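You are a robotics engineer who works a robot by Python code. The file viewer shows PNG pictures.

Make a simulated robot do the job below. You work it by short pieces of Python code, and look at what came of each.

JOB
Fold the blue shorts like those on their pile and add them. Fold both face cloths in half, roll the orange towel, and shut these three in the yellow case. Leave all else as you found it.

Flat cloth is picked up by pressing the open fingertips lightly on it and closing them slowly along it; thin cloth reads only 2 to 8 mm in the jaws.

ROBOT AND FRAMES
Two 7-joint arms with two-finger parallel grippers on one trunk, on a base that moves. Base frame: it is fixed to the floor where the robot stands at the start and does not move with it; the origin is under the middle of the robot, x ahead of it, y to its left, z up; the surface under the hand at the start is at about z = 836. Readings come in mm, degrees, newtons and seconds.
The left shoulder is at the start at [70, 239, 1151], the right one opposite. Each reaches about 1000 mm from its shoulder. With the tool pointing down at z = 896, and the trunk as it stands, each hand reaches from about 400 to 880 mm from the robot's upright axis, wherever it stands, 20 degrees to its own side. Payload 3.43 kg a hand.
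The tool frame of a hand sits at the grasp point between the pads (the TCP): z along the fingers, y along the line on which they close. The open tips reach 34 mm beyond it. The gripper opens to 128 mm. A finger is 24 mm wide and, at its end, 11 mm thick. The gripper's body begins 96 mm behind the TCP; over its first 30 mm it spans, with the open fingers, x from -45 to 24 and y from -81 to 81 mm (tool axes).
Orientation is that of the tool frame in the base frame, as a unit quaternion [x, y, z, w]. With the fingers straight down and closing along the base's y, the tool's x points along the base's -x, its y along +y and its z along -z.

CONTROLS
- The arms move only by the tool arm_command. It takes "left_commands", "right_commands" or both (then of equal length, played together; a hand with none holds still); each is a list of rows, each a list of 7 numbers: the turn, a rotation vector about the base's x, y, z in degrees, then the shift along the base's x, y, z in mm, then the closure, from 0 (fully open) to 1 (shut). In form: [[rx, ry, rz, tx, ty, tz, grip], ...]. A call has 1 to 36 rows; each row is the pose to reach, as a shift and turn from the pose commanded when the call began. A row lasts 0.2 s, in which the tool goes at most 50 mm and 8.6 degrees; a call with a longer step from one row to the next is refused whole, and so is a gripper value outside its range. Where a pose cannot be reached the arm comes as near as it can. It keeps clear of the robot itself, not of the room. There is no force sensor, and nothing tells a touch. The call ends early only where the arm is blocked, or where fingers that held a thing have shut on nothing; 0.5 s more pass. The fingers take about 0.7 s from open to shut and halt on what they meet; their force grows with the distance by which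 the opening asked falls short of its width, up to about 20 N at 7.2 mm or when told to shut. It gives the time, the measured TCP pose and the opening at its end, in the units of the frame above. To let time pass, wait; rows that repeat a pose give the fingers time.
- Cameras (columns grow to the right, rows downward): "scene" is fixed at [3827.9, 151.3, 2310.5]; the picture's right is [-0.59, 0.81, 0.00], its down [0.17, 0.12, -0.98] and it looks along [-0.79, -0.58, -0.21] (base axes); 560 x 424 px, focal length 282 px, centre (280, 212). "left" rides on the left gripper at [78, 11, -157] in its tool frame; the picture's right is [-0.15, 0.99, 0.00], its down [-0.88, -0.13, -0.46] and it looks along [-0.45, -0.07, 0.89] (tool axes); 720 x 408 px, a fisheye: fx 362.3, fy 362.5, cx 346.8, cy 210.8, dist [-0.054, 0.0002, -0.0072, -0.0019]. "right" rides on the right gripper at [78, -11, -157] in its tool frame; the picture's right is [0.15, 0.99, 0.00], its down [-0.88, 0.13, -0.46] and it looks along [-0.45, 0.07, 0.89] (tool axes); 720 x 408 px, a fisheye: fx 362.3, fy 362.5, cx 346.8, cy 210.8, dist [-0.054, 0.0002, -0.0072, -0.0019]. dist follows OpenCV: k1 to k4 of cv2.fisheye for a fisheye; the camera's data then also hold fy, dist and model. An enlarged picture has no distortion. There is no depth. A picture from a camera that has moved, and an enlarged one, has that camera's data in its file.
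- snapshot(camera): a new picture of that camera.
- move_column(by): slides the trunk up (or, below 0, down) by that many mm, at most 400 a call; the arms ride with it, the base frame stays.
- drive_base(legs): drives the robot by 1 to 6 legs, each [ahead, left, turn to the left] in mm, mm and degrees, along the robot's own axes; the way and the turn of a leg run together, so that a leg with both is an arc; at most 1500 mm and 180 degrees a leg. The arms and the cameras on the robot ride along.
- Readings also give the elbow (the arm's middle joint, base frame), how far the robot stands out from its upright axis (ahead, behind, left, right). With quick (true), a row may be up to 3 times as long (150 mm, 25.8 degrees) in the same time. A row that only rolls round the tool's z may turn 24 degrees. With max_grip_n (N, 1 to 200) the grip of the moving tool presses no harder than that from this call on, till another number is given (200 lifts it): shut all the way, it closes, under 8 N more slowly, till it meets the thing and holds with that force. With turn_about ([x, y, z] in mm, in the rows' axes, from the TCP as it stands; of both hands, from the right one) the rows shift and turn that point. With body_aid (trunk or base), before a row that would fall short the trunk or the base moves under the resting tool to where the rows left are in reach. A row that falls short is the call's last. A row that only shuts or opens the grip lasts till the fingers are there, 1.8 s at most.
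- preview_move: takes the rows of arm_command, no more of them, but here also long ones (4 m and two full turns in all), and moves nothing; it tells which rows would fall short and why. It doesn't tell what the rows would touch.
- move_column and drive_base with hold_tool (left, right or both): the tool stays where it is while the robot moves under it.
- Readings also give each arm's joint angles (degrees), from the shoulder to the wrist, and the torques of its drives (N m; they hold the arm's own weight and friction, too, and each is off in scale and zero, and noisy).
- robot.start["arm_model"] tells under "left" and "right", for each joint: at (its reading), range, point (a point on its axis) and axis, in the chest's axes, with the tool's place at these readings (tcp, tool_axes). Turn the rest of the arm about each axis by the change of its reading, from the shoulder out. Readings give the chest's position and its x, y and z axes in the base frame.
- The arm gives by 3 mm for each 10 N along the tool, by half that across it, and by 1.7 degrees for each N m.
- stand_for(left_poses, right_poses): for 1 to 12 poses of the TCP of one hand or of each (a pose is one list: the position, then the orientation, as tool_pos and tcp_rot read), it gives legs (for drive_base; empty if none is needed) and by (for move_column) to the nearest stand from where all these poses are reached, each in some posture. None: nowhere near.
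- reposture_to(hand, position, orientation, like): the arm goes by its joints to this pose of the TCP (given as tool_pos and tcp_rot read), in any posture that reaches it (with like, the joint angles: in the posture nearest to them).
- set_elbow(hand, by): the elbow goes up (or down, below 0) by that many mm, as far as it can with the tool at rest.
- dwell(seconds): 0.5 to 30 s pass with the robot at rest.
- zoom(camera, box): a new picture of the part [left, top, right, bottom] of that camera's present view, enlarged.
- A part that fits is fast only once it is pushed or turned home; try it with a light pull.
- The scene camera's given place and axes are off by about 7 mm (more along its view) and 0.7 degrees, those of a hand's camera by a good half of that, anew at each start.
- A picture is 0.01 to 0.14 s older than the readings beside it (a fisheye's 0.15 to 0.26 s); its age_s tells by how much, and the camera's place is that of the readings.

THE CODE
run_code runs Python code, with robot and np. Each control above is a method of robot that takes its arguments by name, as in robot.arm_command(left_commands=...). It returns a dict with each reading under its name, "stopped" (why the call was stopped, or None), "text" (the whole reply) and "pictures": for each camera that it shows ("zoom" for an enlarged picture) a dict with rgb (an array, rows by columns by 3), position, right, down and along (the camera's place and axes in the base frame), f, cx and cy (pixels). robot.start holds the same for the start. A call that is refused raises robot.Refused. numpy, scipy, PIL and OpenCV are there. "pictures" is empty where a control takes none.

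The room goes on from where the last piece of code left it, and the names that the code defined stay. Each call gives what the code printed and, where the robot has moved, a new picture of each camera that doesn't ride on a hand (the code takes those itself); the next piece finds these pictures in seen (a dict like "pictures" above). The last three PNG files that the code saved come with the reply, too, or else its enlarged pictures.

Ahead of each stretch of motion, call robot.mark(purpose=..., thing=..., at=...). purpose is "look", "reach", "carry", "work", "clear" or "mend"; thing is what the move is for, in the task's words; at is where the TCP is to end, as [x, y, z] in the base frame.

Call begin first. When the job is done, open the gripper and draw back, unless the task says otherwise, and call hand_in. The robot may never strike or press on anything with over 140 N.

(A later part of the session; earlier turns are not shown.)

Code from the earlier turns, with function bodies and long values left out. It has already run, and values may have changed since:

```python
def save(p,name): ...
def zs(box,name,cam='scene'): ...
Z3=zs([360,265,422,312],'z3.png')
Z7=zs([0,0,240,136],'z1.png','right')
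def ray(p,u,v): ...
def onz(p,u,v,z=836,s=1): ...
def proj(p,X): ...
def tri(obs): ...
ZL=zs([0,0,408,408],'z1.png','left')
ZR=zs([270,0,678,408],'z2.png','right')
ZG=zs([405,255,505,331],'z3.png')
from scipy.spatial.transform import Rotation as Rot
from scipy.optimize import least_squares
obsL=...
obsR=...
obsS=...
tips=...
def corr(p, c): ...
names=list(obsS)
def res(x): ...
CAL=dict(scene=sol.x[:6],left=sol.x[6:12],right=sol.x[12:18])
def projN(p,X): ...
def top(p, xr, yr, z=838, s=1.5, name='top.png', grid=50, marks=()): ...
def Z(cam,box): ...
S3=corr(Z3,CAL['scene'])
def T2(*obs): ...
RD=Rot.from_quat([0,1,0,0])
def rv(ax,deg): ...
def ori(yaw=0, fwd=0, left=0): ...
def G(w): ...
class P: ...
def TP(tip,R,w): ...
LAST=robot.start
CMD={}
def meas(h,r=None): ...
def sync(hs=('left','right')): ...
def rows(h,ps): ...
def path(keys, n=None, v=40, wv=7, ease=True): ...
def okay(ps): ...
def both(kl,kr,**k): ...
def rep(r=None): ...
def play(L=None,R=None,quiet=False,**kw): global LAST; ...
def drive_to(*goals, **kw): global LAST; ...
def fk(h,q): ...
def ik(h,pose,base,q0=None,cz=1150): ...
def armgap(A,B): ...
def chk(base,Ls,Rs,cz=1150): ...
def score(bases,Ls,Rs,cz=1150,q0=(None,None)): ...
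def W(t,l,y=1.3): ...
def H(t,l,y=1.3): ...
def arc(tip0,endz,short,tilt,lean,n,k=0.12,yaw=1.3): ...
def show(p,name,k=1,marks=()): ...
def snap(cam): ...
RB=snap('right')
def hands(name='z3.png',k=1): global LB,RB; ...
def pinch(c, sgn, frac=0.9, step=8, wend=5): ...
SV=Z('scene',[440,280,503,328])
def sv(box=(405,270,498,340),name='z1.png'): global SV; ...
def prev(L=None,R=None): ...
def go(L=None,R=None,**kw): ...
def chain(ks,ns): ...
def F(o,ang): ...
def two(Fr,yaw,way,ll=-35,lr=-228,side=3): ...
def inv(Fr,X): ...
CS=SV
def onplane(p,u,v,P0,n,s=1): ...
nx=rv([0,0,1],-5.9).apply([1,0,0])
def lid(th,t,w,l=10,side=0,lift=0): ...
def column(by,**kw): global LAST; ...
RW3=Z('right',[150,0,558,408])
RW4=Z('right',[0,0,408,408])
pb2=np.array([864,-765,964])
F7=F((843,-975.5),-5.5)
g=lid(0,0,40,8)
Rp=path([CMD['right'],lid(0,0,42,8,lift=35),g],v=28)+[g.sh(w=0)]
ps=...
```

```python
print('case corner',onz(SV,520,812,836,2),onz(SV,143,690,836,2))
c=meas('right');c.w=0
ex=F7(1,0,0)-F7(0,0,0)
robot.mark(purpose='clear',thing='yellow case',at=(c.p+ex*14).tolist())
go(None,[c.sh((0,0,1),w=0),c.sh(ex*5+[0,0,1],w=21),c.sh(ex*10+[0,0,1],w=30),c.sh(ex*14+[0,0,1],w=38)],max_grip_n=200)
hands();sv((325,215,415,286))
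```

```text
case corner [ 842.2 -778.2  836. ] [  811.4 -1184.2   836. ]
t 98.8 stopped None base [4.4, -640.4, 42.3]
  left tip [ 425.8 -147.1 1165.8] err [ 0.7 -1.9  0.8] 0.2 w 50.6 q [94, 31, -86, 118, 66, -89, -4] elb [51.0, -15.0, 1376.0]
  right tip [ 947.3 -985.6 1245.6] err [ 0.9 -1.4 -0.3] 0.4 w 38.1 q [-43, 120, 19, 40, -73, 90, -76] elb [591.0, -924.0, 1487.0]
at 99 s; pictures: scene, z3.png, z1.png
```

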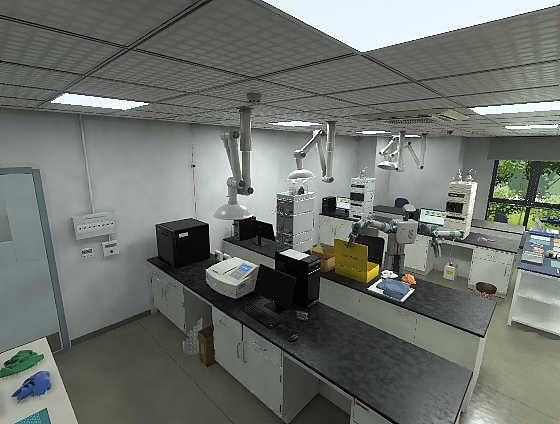

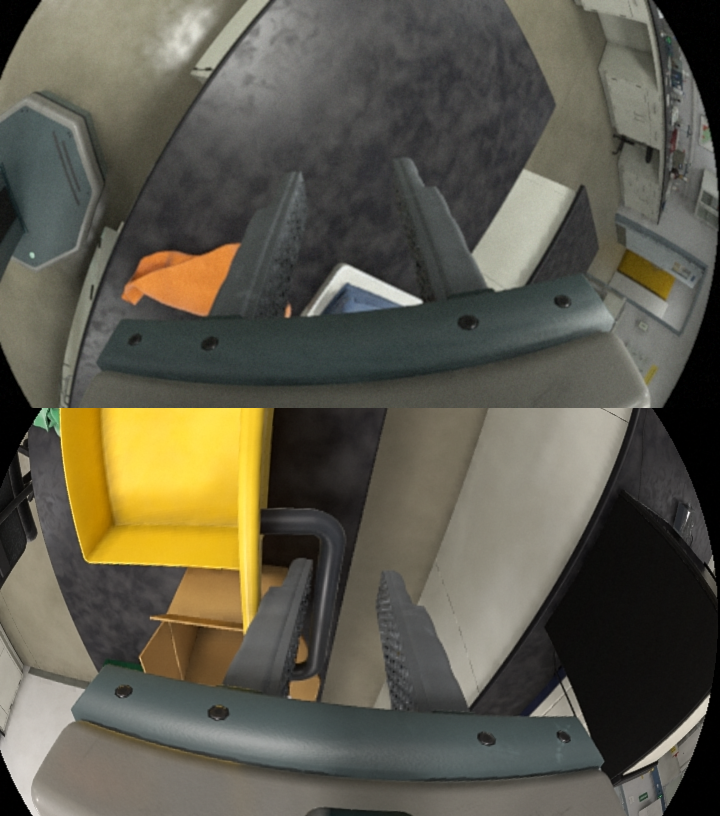

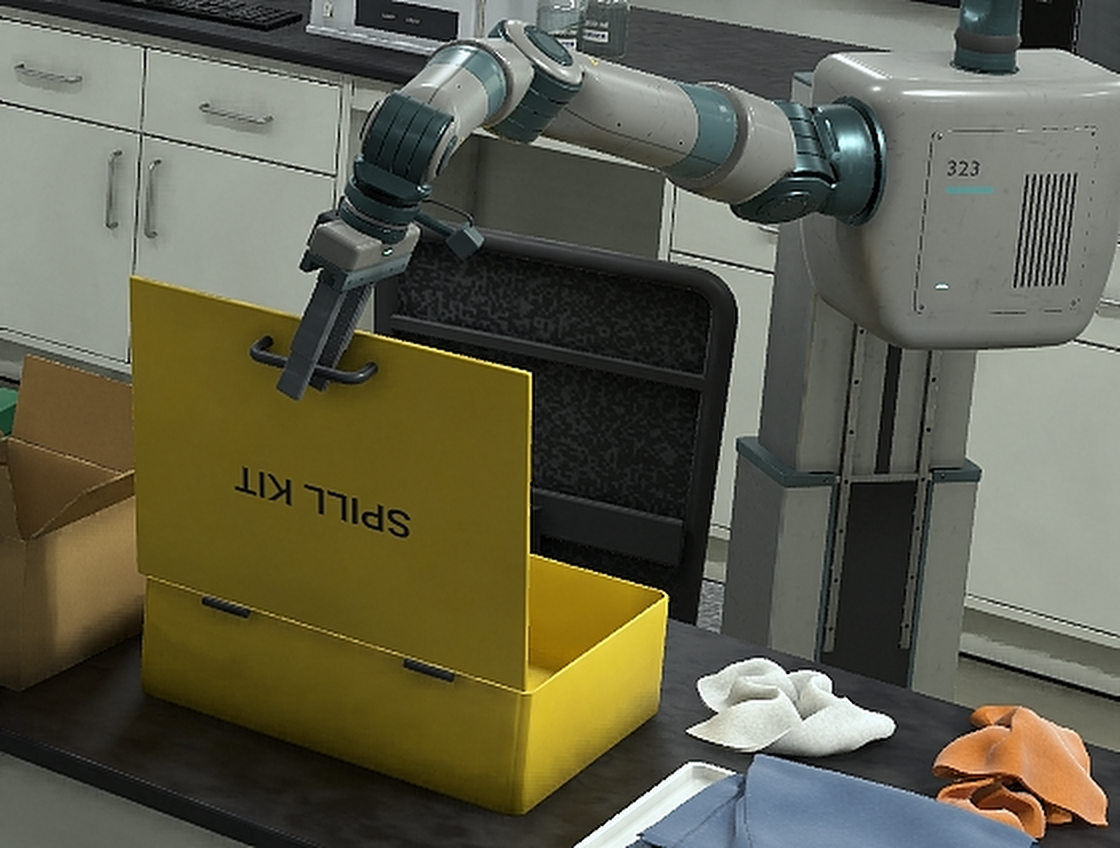

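```python
LIDOPEN=CMD['right']
c=CMD['right'];zt=c.R.apply([0,0,1])
k1=c.sh(-zt*85)
k2=TP([780,-880,1325],rv([0,0,1],-5)*ori(-80,6,-10),50)
robot.mark(purpose='clear',thing='yellow case',at=k2.p.tolist())
go(None,path([c,c.sh(-zt*50),k1,k2],v=36))
hands();RW4=Z('right',[100,0,508,408]);show(RW4,'z2.png',1.5)
```

```text
t 101.0 stopped None base [4.3, -640.3, 42.3]
  left tip [ 426.  -147.2 1165.6] err [ 1.  -1.9  0.6] 0.1 w 50.6 q [94, 30, -86, 117, 66, -89, -4] elb [52.0, -15.0, 1375.0]
  right tip [ 780.  -880.9 1324.8] err [-0.2 -0.9 -0.2] 0.3 w 49.0 q [4, 117, 2, 90, -75, 99, -54] elb [486.0, -1039.0, 1540.0]
at 101 s; pictures: scene, z3.png, z2.png
```

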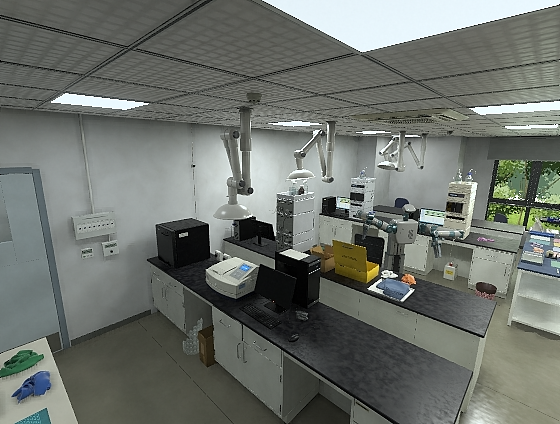

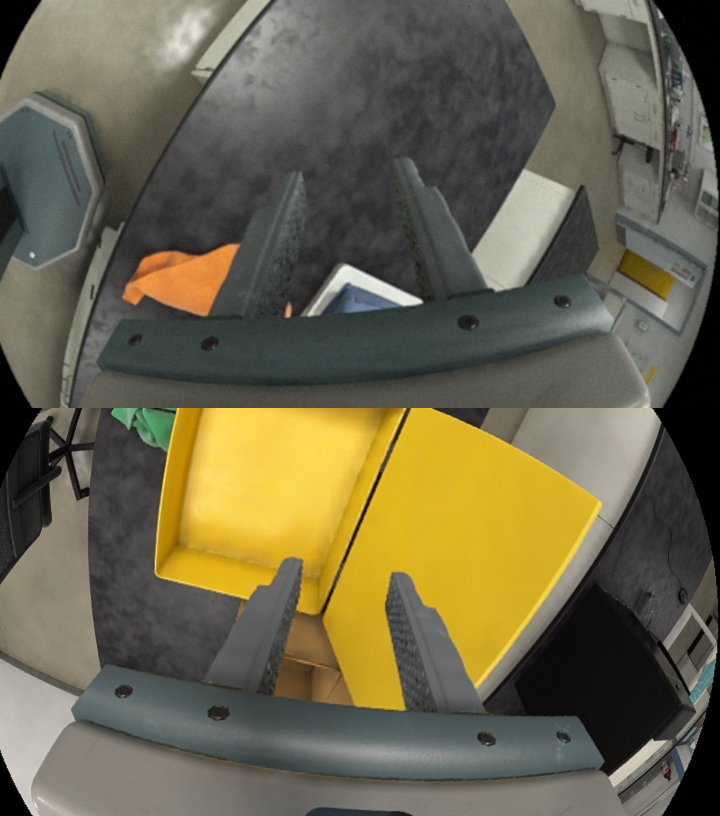

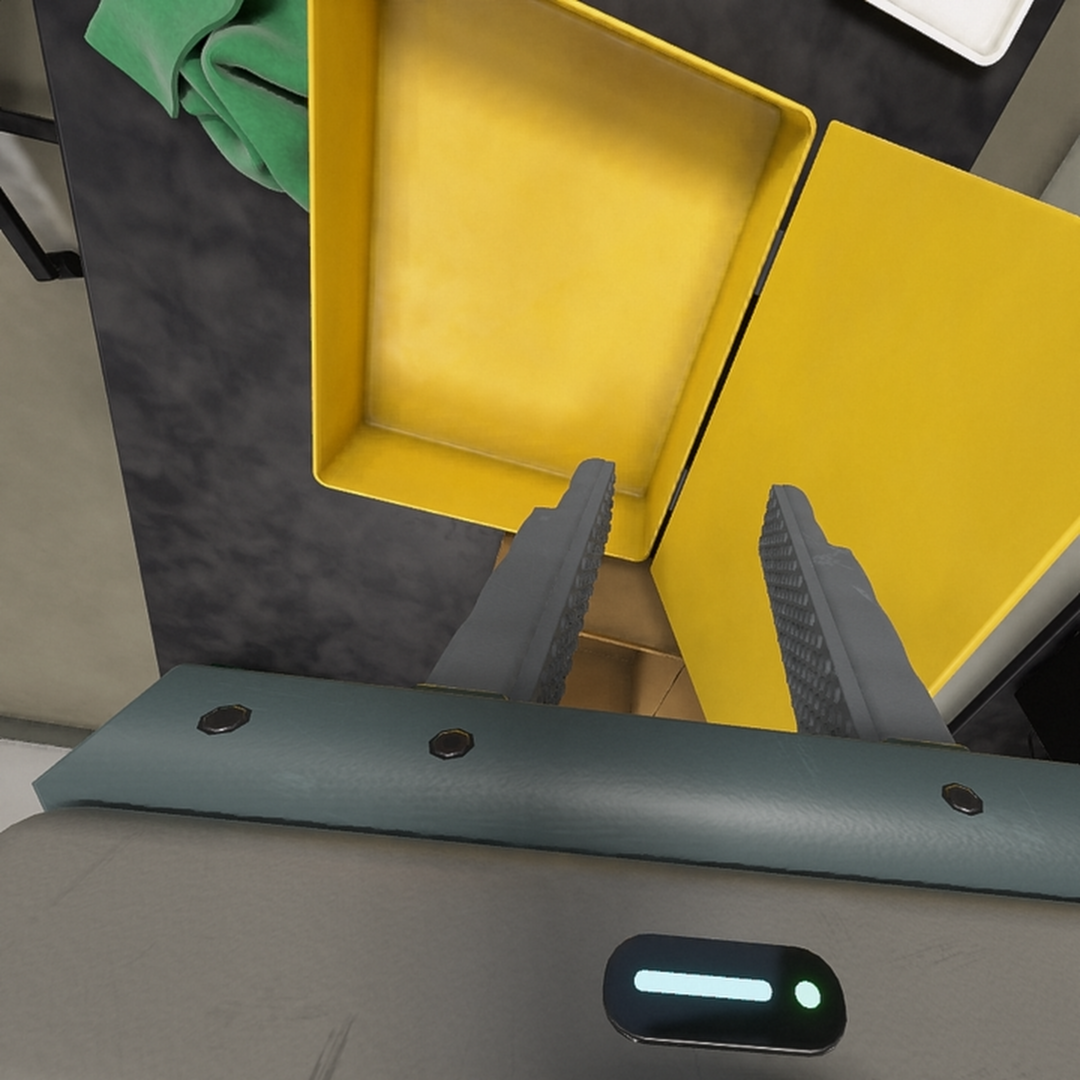

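```python
CASEPIC=RW4
for n,a,b in [('cornerA',(250,270),(177,116)),('fold',(137,184),(85,38))]:
    print(n,tri([(RW3,a[0]/1.5,a[1]/1.5),(RW4,b[0]/1.5,b[1]/1.5)]))
print('rim',[onz(CASEPIC,*uv,968,1.5) for uv in [(315,482),(645,560),(815,115)]])
print('floor',[onz(CASEPIC,*uv,840,1.5) for uv in [(365,422),(645,497),(783,115)]])
G2=Z('right',[40,0,260,220]);show(G2,'z2.png',1.5)
top(RW3,(280,560),(-1000,-700),z=850,name='z1.png',s=3.5,grid=20);
```

```text
cornerA (array([ 382.7, -891.8,  853.4]), [2.9, 2.9])
fold (array([ 332.9, -854.7,  858.4]), [3.0, 3.0])
rim [array([  502.1, -1140.8,   968. ]), array([  821.8, -1168.4,   968. ]), array([ 859.8, -764.9,  968. ])]
floor [array([  503.2, -1140.4,   840. ]), array([  821.2, -1170.1,   840. ]), array([ 860.8, -770.5,  840. ])]
at 101 s; pictures: z2.png, z1.png
```

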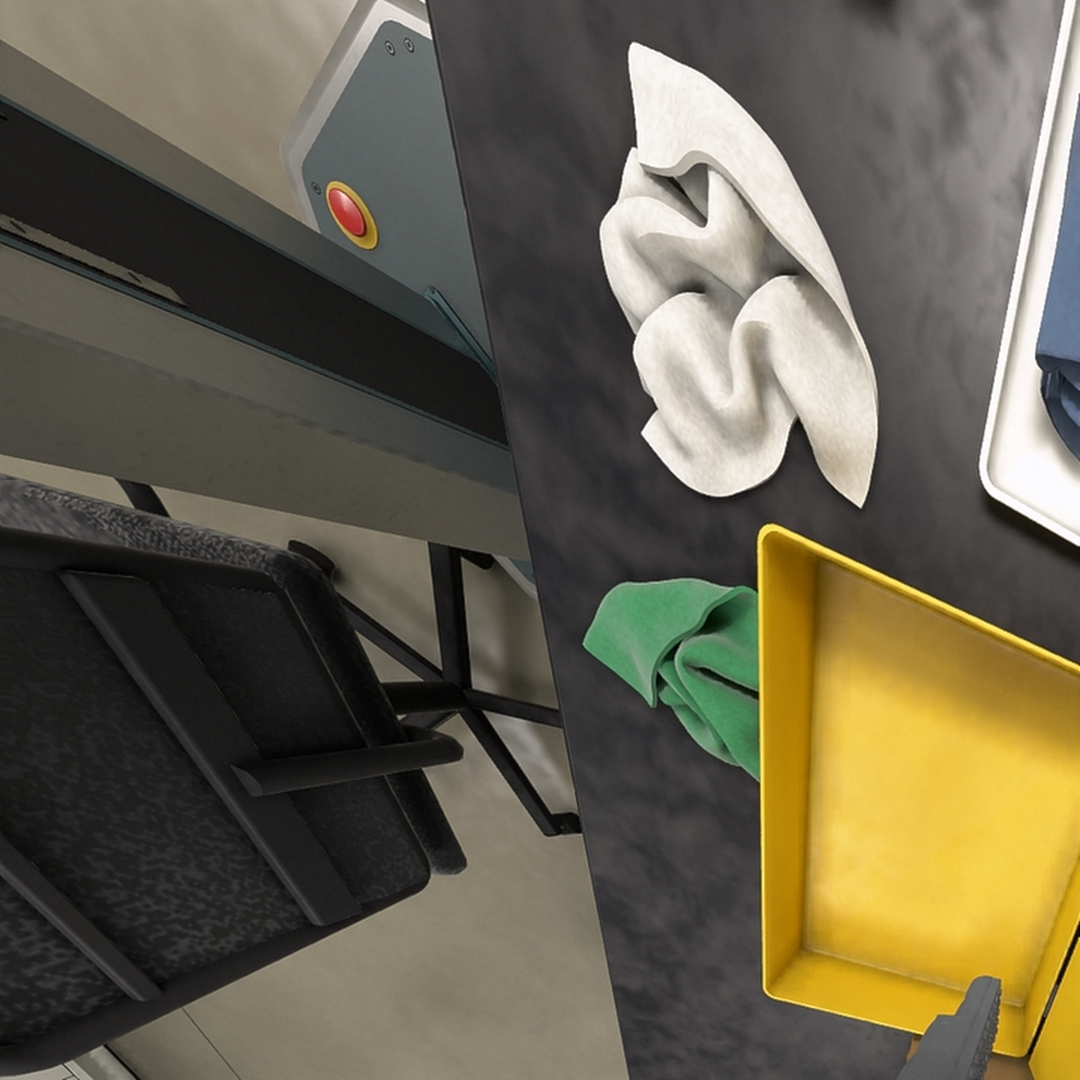

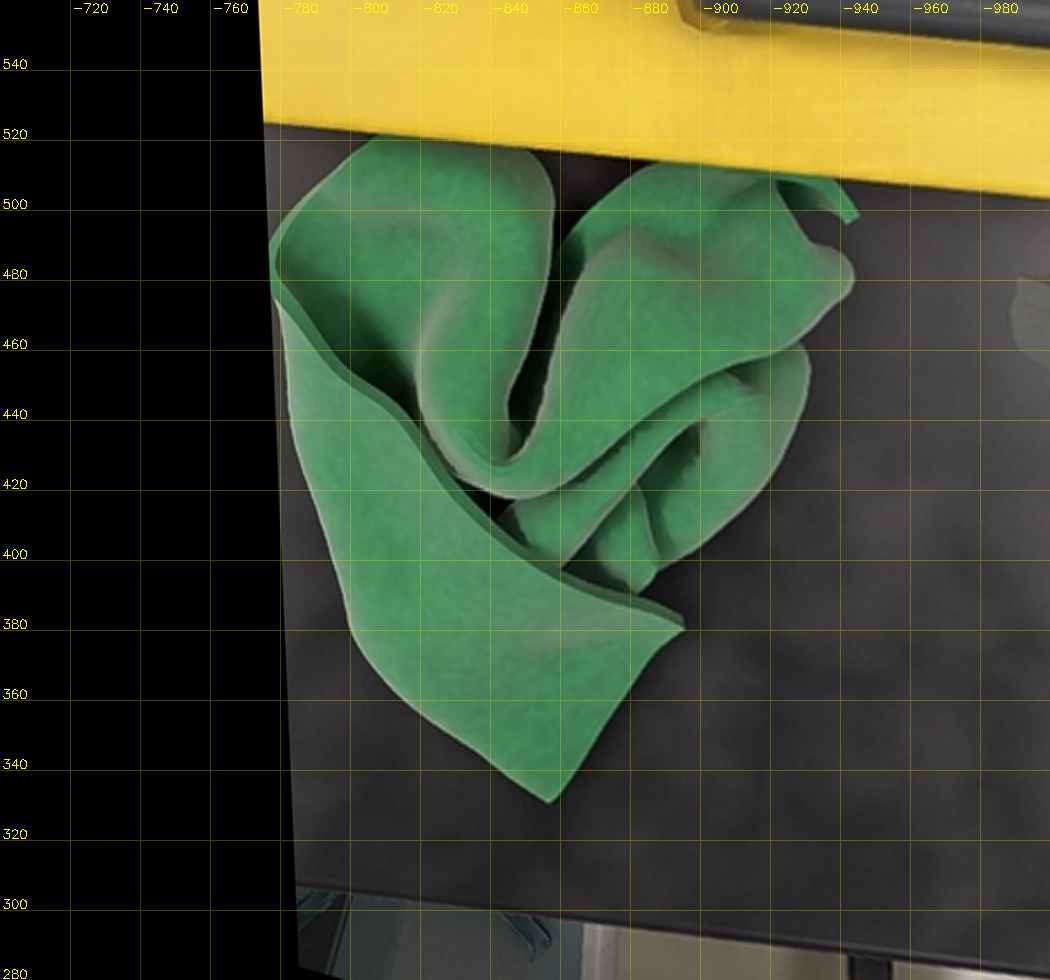

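```python
R7=corr(Z7,CAL['right'])
print('A',tri([(G2,640/1.5,165/1.5),(S3,612/2,152/2),(R7,388/2,303/2)]))
print('A edge1 fold',tri([(G2,630/1.5,42/1.5),(R7,635/2,420/2)]))
print('A edge2',tri([(G2,700/1.5,155/1.5),(R7,378/2,450/2)]))
print('B',tri([(G2,862/1.5,507/1.5),(S3,372/2,204/2),(R7,291/2,900/2)]))
print('under A',tri([(G2,635/1.5,148/1.5),(R7,445/2,300/2)]))
print('wheels',[onz(G2,*uv,35,1.5) for uv in [(485,560),(568,822),(315,555)]],'hub',onz(G2,462,695,90,1.5))
print('base edge',[onz(G2,*uv,257,1.5) for uv in [(500,560),(530,600),(280,150),(350,0)]])
```

```text
A (array([ 442.6, -578.8,  860.4]), [4.2, 6.7, 3.8])
A edge1 fold (array([ 445. , -528.9,  849.4]), [2.0, 2.0])
A edge2 (array([ 483.6, -566.5,  880.8]), [6.0, 6.0])
B (array([ 578. , -697.9,  842.7]), [4.5, 4.1, 3.4])
under A (array([ 436.5, -566.4,  852.8]), [1.7, 1.7])
wheels [array([-347.9, -862. ,   35. ]), array([ -353.8, -1361.6,    35. ]), array([-657.1, -934.2,   35. ])] hub [ -442.5 -1108.2    90. ]
base edge [array([-158. , -841.8,  257. ]), array([-129.3, -886.1,  257. ]), array([-264.6, -495. ,  257. ]), array([-131., -366.,  257.])]
at 101 s; pictures: none, as the robot has not moved
```

```python
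def ori2(az,tilt,roll=0):
    # closing axis lies in the vertical plane of azimuth az; fingers tilted by tilt toward az; roll=0 puts the camera on the left of az
    return rv([0,0,1],az)*rv([0,1,0],-tilt)*rv([0,0,1],-90+roll)*RD
robot.mark(purpose='reach',thing='white face cloth',at=[420,-603,885])
k=TP([570,-545,1100],ori2(75,10),44)
go(None,path([CMD['right'],TP([690,-720,1240],ori2(35,8),46),k]))
drive_to((36,-330,-7))
k=TP([408,-615,925],ori2(45,30),44)
go(None,path([CMD['right'],k]))
RW3=Z('right',[230,40,490,300]);show(RW3,'z2.png',1.5,marks=[[441,-582,862]])
sv((383,262,421,291))
```

```text
t 104.1 stopped None base [4.3, -640.4, 42.3]
  left tip [ 425.4 -147.4 1166.1] err [ 0.3 -2.2  1.1] 0.2 w 50.6 q [94, 30, -86, 118, 66, -89, -4] elb [52.0, -15.0, 1376.0]
  right tip [ 568.6 -546.  1100.3] err [-1.4 -1.2  0.3] 0.3 w 42.9 q [-38, 127, 27, 132, -85, 50, -59] elb [581.0, -886.0, 1538.0]
legs [[128.2, 295.2, -49.3]]
t 107.2 stopped None base [33.4, -328.0, -7.7]
  left tip [ 683.7 -334.1 1165.6] err [0. 0. 0.] 0.0 w 50.6 q [94, 30, -86, 118, 66, -89, -4] elb [544.0, 36.0, 1376.0]
  right tip [ 470.1 -699.9 1100.2] err [0. 0. 0.] 0.0 w 42.9 q [-38, 127, 27, 132, -85, 50, -59] elb [217.0, -928.0, 1538.0]
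PREVIEW right hand would fall short: row 6 (row 6: joint 1, 5 at its end (1 is at the shoulder); short by 19.0 mm and 2.0 degrees; another posture of the arm reaches the last pose; with body_aid the robot looks for a place from which the rows are in reach)
Traceback (most recent call last):
  File "code56", line 10, in <module>
    go(None,path([CMD['right'],k]))
    ~~^^^^^^^^^^^^^^^^^^^^^^^^^^^^^
  File "code21", line 11, in go
    if not prev(L,R): raise RuntimeError('not in reach; nothing moved')
                      ^^^^^^^^^^^^^^^^^^^^^^^^^^^^^^^^^^^^^^^^^^^^^^^^^
RuntimeError: not in reach; nothing moved
at 107 s; pictures: scene
```

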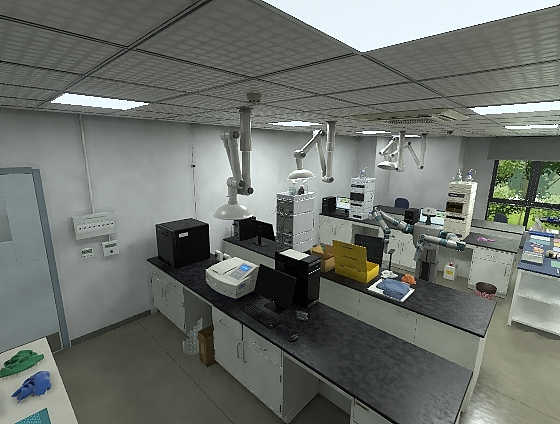

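```python
k=TP([440,-630,1030],ori2(50,18),44)
base=LAST['robot x, y, heading']
q,e,_=ik('right',k,base,[95,50,-95,125,-90,80,-60],1345);print(q.round(),e)
q2,e,_=ik('right',TP([441,-582,858],ori2(45,38),44),base,q,1345);print(q2.round(),e)
def repost(h,k,like):
    global LAST
    LAST=robot.reposture_to(hand=h,position=k.p.tolist(),orientation=k.R.as_quat().tolist(),like=[float(x) for x in like]);sync();rep()
repost('right',k,q)
```

```text
[  87.   68.  -99.  139. -104.   66.  -74.] 0.0011206824564601661
[  47.   66.  -94.  130. -154.   36.  -57.] 0.0042687989953936675
t 114.4 stopped None base [33.5, -328.0, -7.7]
  left tip [ 683.3 -334.5 1165.9] err [0. 0. 0.] 0.0 w 50.6 q [94, 30, -86, 118, 66, -89, -4] elb [545.0, 36.0, 1375.0]
  right tip [ 439.8 -630.  1030. ] err [0. 0. 0.] 0.0 w 42.9 q [83, 68, -94, 140, -104, 68, -75] elb [207.0, -980.0, 1321.0]
at 114 s; pictures: scene
```

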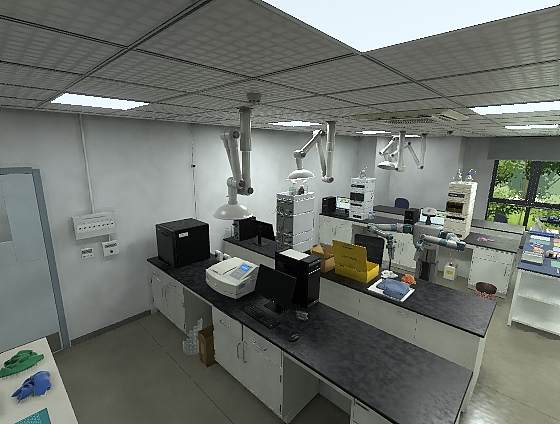

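```python
k=TP([418,-612,905],ori2(55,30),44)
print(prev(None,path([CMD['right'],k,TP([445,-578,858],ori2(55,34),44)])))
go(None,path([CMD['right'],k]))
RW3=Z('right',[230,40,490,300]);show(RW3,'z2.png',1.5,marks=[[441,-582,862]])
sv((383,262,421,291))
```

```text
True
t 115.7 stopped None base [33.5, -328.0, -7.7]
  left tip [ 683.4 -334.6 1165.9] err [ 0.1 -0.1  0. ] 0.0 w 50.6 q [94, 30, -86, 118, 66, -89, -4] elb [545.0, 36.0, 1375.0]
  right tip [ 417.4 -611.9  905.4] err [-0.4  0.1  0.5] 0.3 w 42.9 q [64, 71, -102, 135, -128, 42, -80] elb [167.0, -985.0, 1265.0]
at 116 s; pictures: scene, z2.png, z1.png
```

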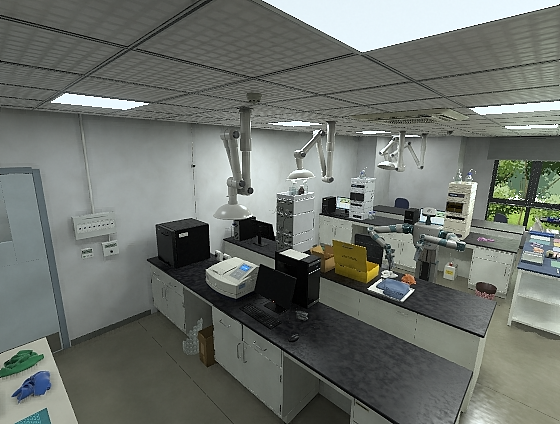

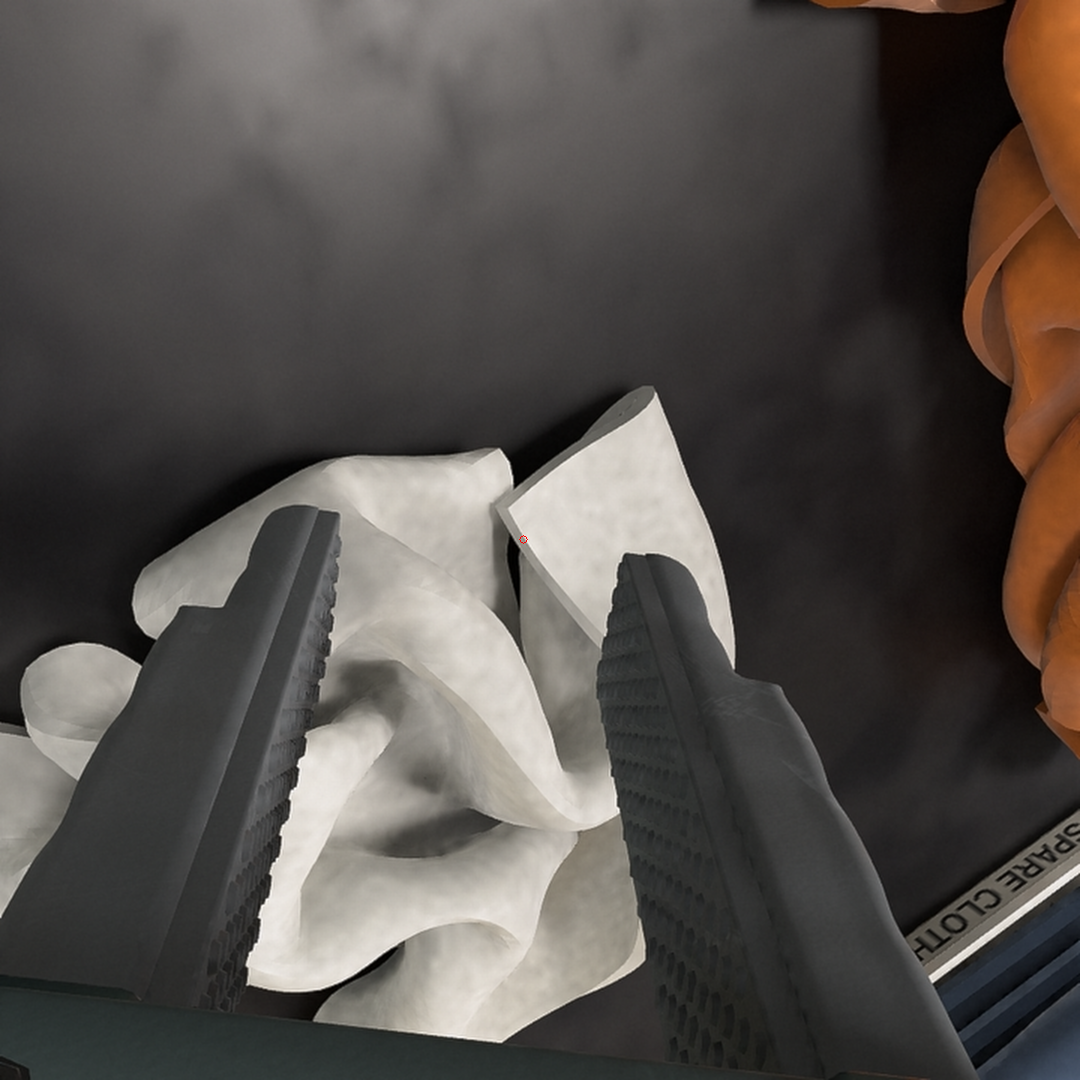

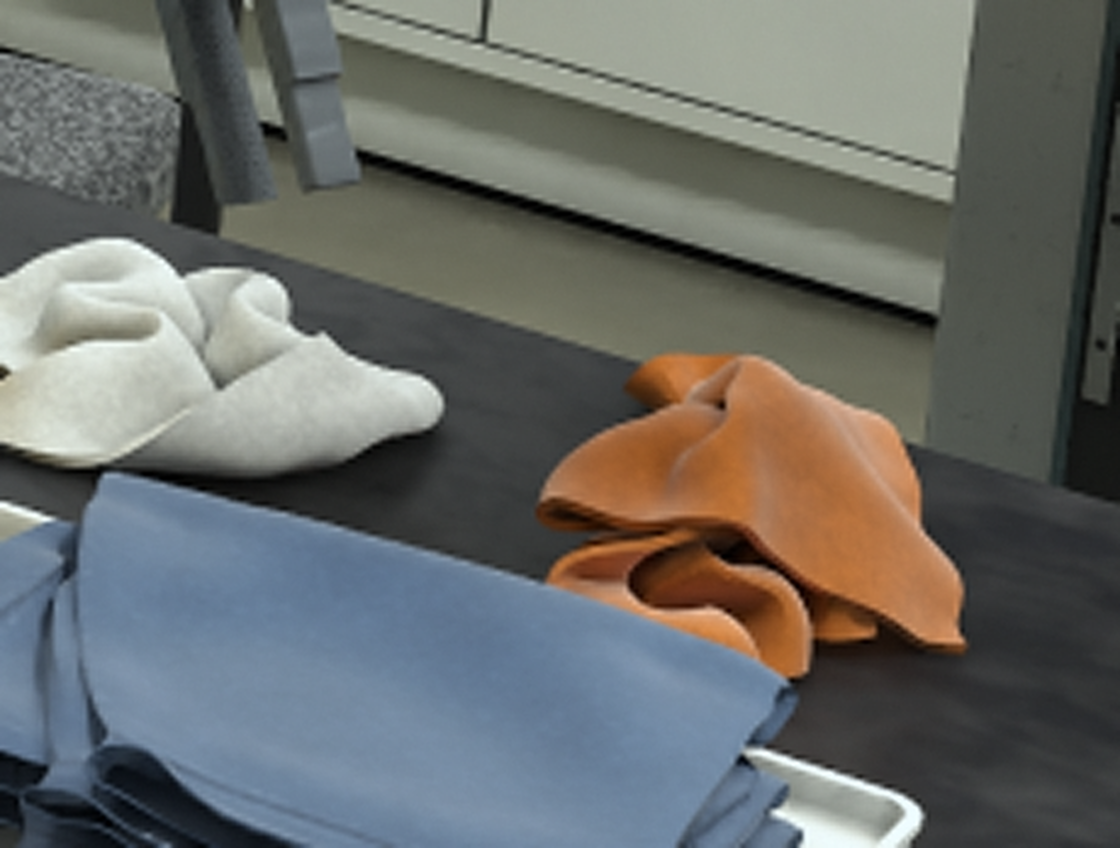

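```python
print('A',tri([(RW3,508/1.5,510/1.5),(SV,322/2,333/2)]),tri([(RW3,508/1.5,510/1.5),(G2,640/1.5,165/1.5)]))
print('fold',tri([(RW3,655/1.5,395/1.5),(SV,435/2,392/2)]))
print('under',tri([(RW3,500/1.5,452/1.5),(G2,635/1.5,148/1.5)]))
m=meas('right')
for sx in (12,8,-12):
  print(sx,[ (proj(RW3,m.p+m.R.apply([sx,sy*m.w/2,34]))*1.5).round() for sy in (-1,1)])
```

```text
A (array([ 435.6, -584.4,  859.1]), [3.0, 3.0]) (array([ 440.3, -575.6,  852.3]), [3.3, 3.3])
fold (array([ 441.3, -538.5,  848.3]), [1.7, 1.7])
under (array([ 434.2, -567.6,  842.4]), [4.0, 4.0])
12 [array([341., 541.]), array([613., 578.])]
8 [array([339., 565.]), array([608., 601.])]
-12 [array([327., 680.]), array([586., 713.])]
at 116 s; pictures: none, as the robot has not moved
```

```python
rawR=robot.zoom(camera='right',box=[270,120,430,280])['pictures']['zoom'];rawL=robot.zoom(camera='left',box=[270,120,430,280])['pictures']['zoom']
mR,mL=meas('right'),meas('left')
def tipmarks(m): return [m.p+m.R.apply([sx,sy*(m.w/2+t),34]) for sx in (12,) for sy in (-1,1) for t in (0,11)]
show(rawR,'z1.png',1.5,marks=tipmarks(mR));show(rawL,'z2.png',1.5,marks=tipmarks(mL))
```

```text
at 116 s; pictures: z1.png, z2.png
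```

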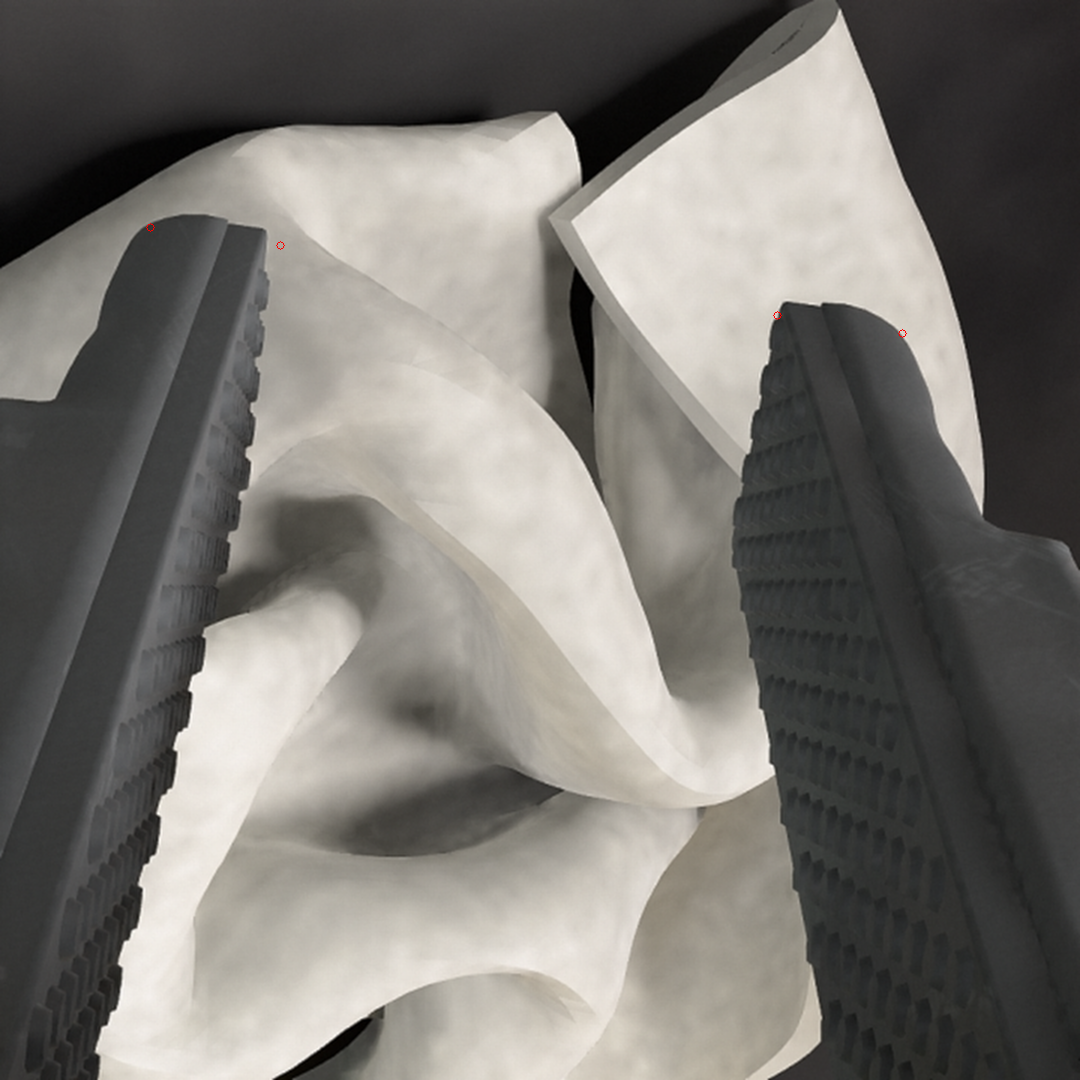

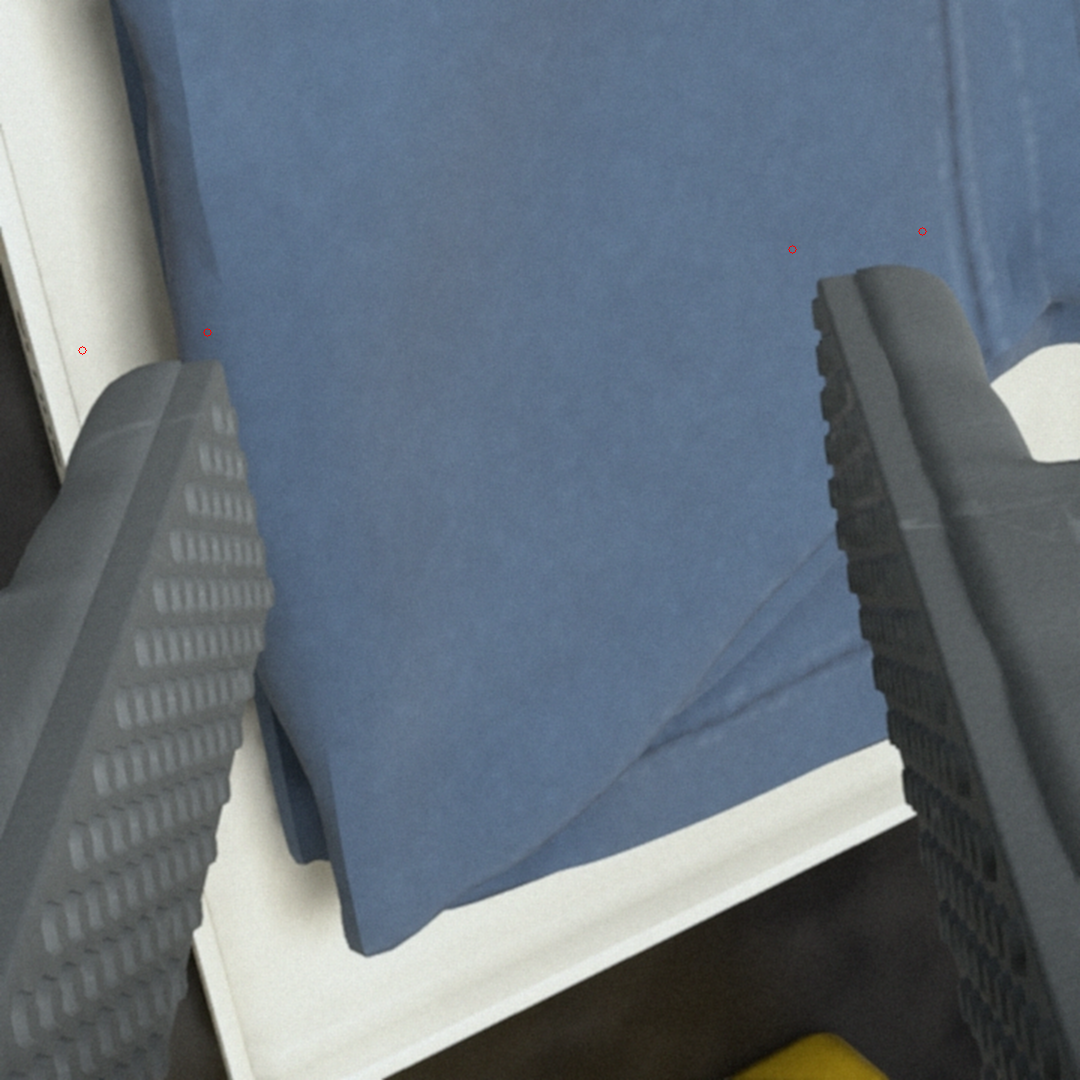

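```python
def uncorr(p,c):
    q=dict(p);M2=np.array([p['right'],p['down'],p['along']]).T;M=M2@Rot.from_rotvec(np.radians(c[:3])).as_matrix().T
    q['right'],q['down'],q['along']=M.T;q['position']=np.array(p['position'])-M@np.array(c[3:6]);return q
OLD=dict(CAL)
U=lambda p,c:(uncorr(p,OLD[c]),c)
uS=(ZG,'scene');uL=(ZL,'left');uR=(ZR,'right')
OB={}
for n in names:
    OB[n]=[(uS,obsS[n],2)]+([(uL,obsL[n],2)] if n in obsL else [])+([(uR,obsR[n],2)] if n in obsR else [])
del OB['wR'],OB['wL']
uG2=U(G2,'right');uC=U(CASEPIC,'right');uSV=U(SV,'scene');uS3=(Z3,'scene');uR7=(Z7,'right');ur=(rawR,'right')
OB['A']=[(ur,(572,220),1.5),(uSV,(322,333),2),(uG2,(640,162),1.5),(uR7,(388,303),2)]
OB['B']=[(uG2,(862,507),1.5),(uS3,(372,204),2),(uR7,(291,900),2),(U(RW3,'right'),(0,0),1.5)][:3]
OB['oc']+=[(uR7,(1381,959),2),(uSV,(965,645),2)]
ZP=dict(tc=(835,2),seam=(840,2),crotch=(840,2),nR=(840,3),nL=(840,3),hRo=(842,4),hLo=(842,4))
nm=list(OB);X0=np.array([tri([(corr(p,OLD[c]),uv[0]/s,uv[1]/s) for (p,c),uv,s in OB[n]])[0] for n in nm])
def res2(x):
    C=dict(scene=x[:6],left=x[6:12],right=x[12:18]);X=x[18:].reshape(-1,3);r=[]
    for i,n in enumerate(nm):
        for (p,c),uv,s in OB[n]:
            q=corr(p,C[c]);dist=np.linalg.norm(X[i]-q['position']);pxmm=q['f']*s/abs((X[i]-q['position'])@q['along'])
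            r+=list((proj(q,X[i])*s-uv)/max(2,pxmm*1.0))
        if n in ZP:r.append((X[i,2]-ZP[n][0])/ZP[n][1])
    for uv,Pt in tips.items(): r+=list((proj(corr(ZG,C['scene']),Pt)*2-uv)/2)
    for p,c,m,uvs in ((rawR,'right',mR,[(266,228),(784,301)]),(rawL,'left',mL,[(223,360),(820,279)])):
        for sy,uv in zip((-1,1),uvs): r+=list((proj(corr(p,C[c]),m.p+m.R.apply([12,sy*(m.w/2+0.8),34]))*1.5-uv)/6)
    r+=list(x[:3]/0.7)+list(x[3:6]/8)+list(x[6:9]/0.4)+list(x[9:12]/3)+list(x[12:15]/0.4)+list(x[15:18]/3)
    return np.array(r)
s2=least_squares(res2,np.r_[np.zeros(18),X0.ravel()],loss='soft_l1')
print(s2.x[:18].reshape(3,6),s2.cost);print(dict(zip(nm,s2.x[18:].reshape(-1,3).round(1).tolist())));print(res2(s2.x).round(1))
CAL=dict(scene=s2.x[:6],left=s2.x[6:12],right=s2.x[12:18])
def re(p,c): return corr(uncorr(p,OLD[c]),CAL[c])
G2=re(G2,'right');CASEPIC=re(CASEPIC,'right');RW3=re(RW3,'right');SV=re(SV,'scene')
print('under',tri([(RW3,500/1.5,452/1.5),(G2,635/1.5,148/1.5)]))
print('fold',tri([(RW3,655/1.5,395/1.5),(SV,435/2,392/2),(G2,630/1.5,42/1.5)]))
top(RW3,(380,600),(-720,-500),z=858,name='z1.png',s=4,grid=10);
```

```text
[[-0.88  0.39 -0.79 -0.54 -5.45  2.11]
 [ 0.03 -0.28 -0.21 -0.72 -1.82 -3.19]
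 [-0.11  0.22  0.3  -0.47  0.69  0.83]] 22.019056994407137
{'seam': [559.0, 22.3, 840.7], 'crotch': [786.9, 27.4, 840.4], 'nR': [790.2, -257.6, 840.8], 'nL': [777.7, 315.1, 841.7], 'hRo': [985.0, -282.5, 842.9], 'hLo': [970.9, 348.4, 846.9], 'tc': [446.1, 418.3, 835.6], 'oc': [541.9, -318.1, 841.0], 'A': [444.4, -580.4, 851.4], 'B': [581.1, -700.9, 838.4]}
[ 0.8  1.2 -0.7  0.8 -0.3 -0.7  0.3  0.8 -0.1 -0.1  0.4 -1.4 -0.6  0.2 -0.2 -0.1  0.1 -0.5  0.2  0.3  0.3 -0.3  0.5  0.2  0.4  0.4 -0.6  0.6  0.   0.2 -0.1
 -0.1  0.2 -0.   0.2 -0.1 -0.3  1.2 -0.4  0.3  0.3 -0.1  0.3 -0.1  0.4 -0.1  0.1  0.3  0.2  0.3 -0.2 -0.4 -0.3  0.7 -0.1  3.2  7.4  1.2  0.8 -0.7 -0.5 -0.
 -0.5 -1.  -0.6  0.3 -0.1 -0.1 -2.  -0.2 -1.7  0.2 -0.5 -0.3 -0.7 -0.3  0.6 -0.2  0.2  0.2 -0.1 -0.2 -0.2 -1.3  0.6 -1.1 -0.1 -0.7  0.3  0.1 -0.7 -0.5 -0.2
 -0.6 -1.1 -0.3  0.6  0.8 -0.2  0.2  0.3]
under (array([ 437.4, -573.9,  843.1]), [0.7, 0.7])
fold (array([ 445.9, -537.9,  846.7]), [0.7, 0.6, 0.9])
at 116 s; pictures: z1.png
```

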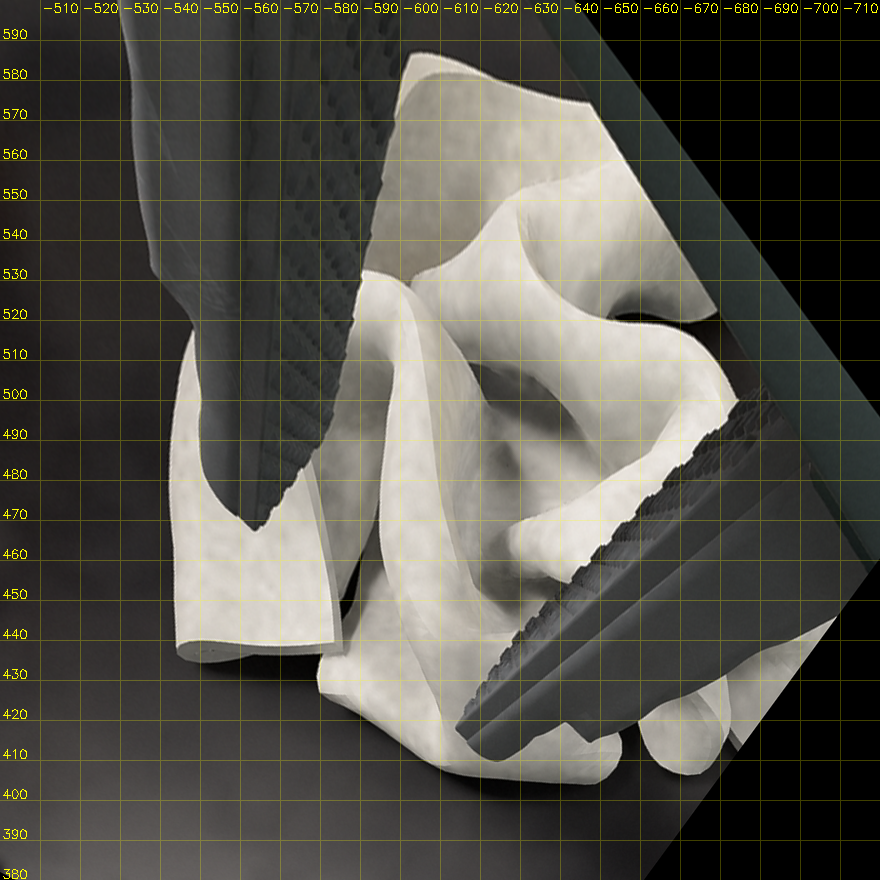

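```python
oB=ori(-92,0,-14)
k=TP([566,-672,905],oB,44)
robot.mark(purpose='reach',thing='white face cloth',at=[568,-680,870])
go(None,path([CMD['right'],TP([490,-640,935],ori2(25,10),44),k]))
RW3=Z('right',[230,40,490,300]);show(RW3,'z2.png',1.5,marks=[[581,-701,838]])
top(RW3,(480,660),(-760,-580),z=840,name='z1.png',s=5,grid=10);
```

```text
t 118.6 stopped None base [33.4, -328.0, -7.7]
  left tip [ 683.1 -333.9 1166. ] err [-0.2  0.6  0.1] 0.0 w 50.6 q [94, 30, -86, 118, 66, -89, -3] elb [545.0, 36.0, 1375.0]
  right tip [ 565.7 -671.2  905. ] err [-0.1  0.8  0. ] 0.4 w 42.9 q [75, 40, -97, 105, -113, 90, -28] elb [369.0, -870.0, 1251.0]
at 119 s; pictures: scene, z2.png, z1.png
```

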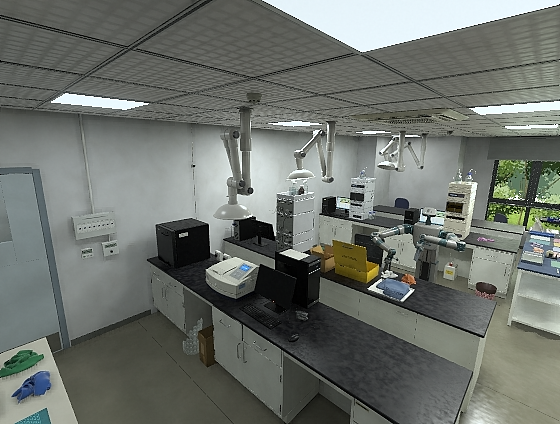

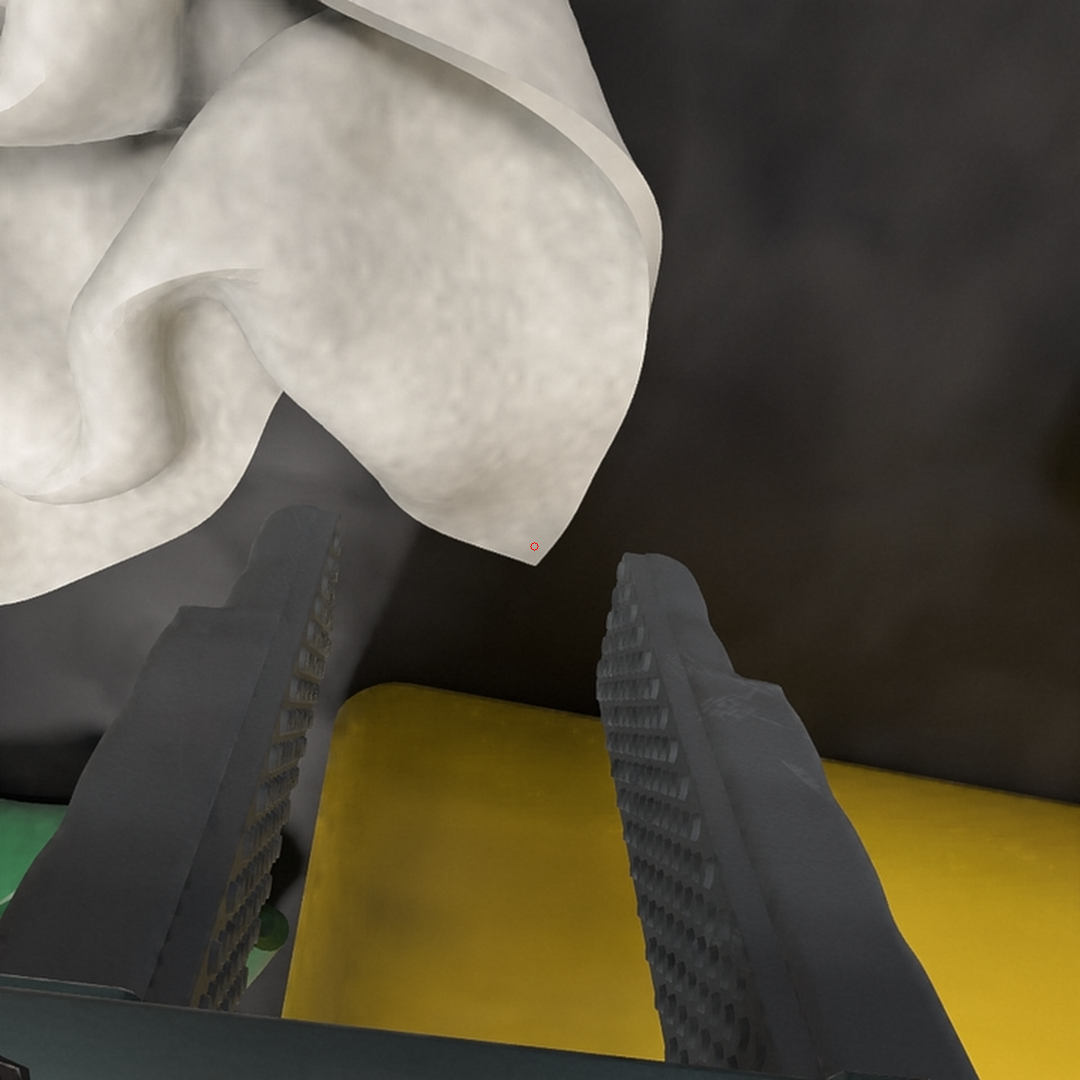

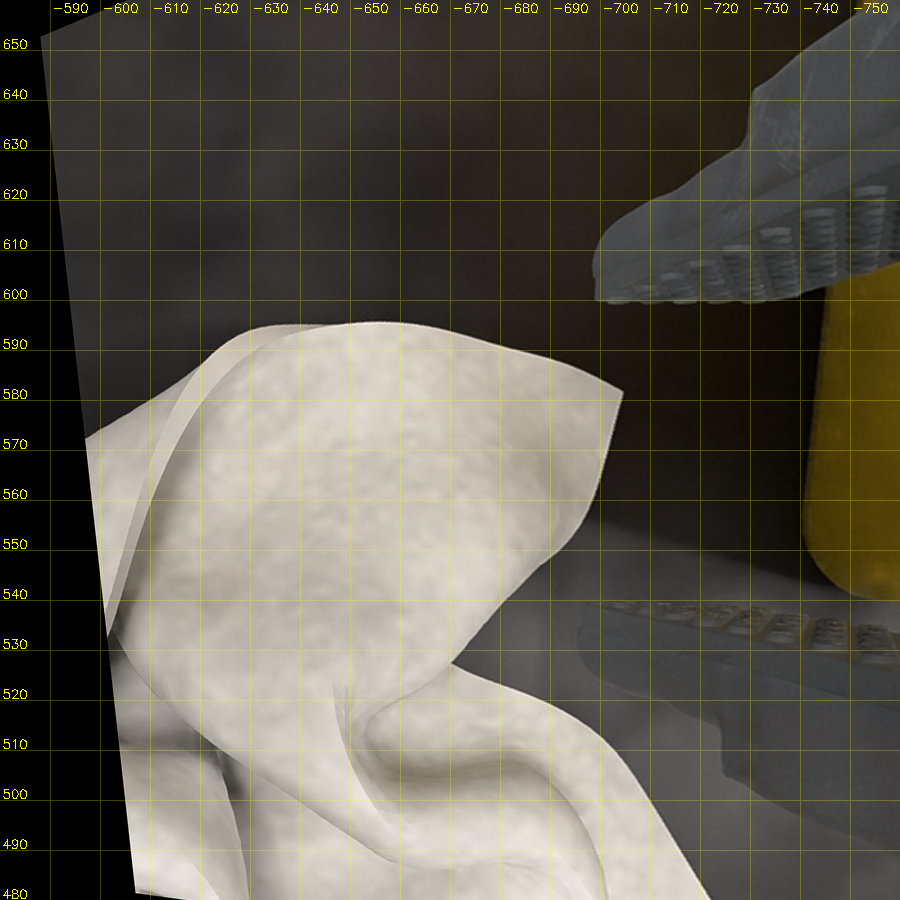

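```python
oB=rv([0,0,1],-16)*ori(-90,-3,-6)
g=TP([570,-684,837],oB,42)
go(None,path([CMD['right'],TP([570,-683,865],oB,42),g.sh((0,0,6))],v=25)+[g])
play(None,pinch(CMD['right'],-1,0.7,step=7,wend=6))
hands()
```

```text
t 120.1 stopped None base [33.5, -328.0, -7.8]
  left tip [ 682.6 -333.5 1166.3] err [-0.7  1.   0.4] 0.0 w 50.6 q [94, 30, -86, 118, 66, -89, -4] elb [545.0, 36.0, 1375.0]
  right tip [ 569.3 -683.1  841. ] err [-0.5  0.7  4. ] 0.4 w 43.2 q [68, 42, -93, 94, -108, 80, -26] elb [349.0, -876.0, 1215.0]
t 121.5 stopped None base [33.5, -328.0, -7.7]
  left tip [ 683.2 -333.5 1165.9] err [-0.1  1.   0. ] 0.0 w 50.6 q [94, 30, -86, 118, 66, -89, -4] elb [545.0, 36.0, 1375.0]
  right tip [ 560.3 -679.6  841.7] err [2.4 0.8 4.7] 0.3 w 6.4 q [68, 43, -94, 97, -108, 80, -24] elb [347.0, -879.0, 1219.0]
at 122 s; pictures: scene, z3.png
```

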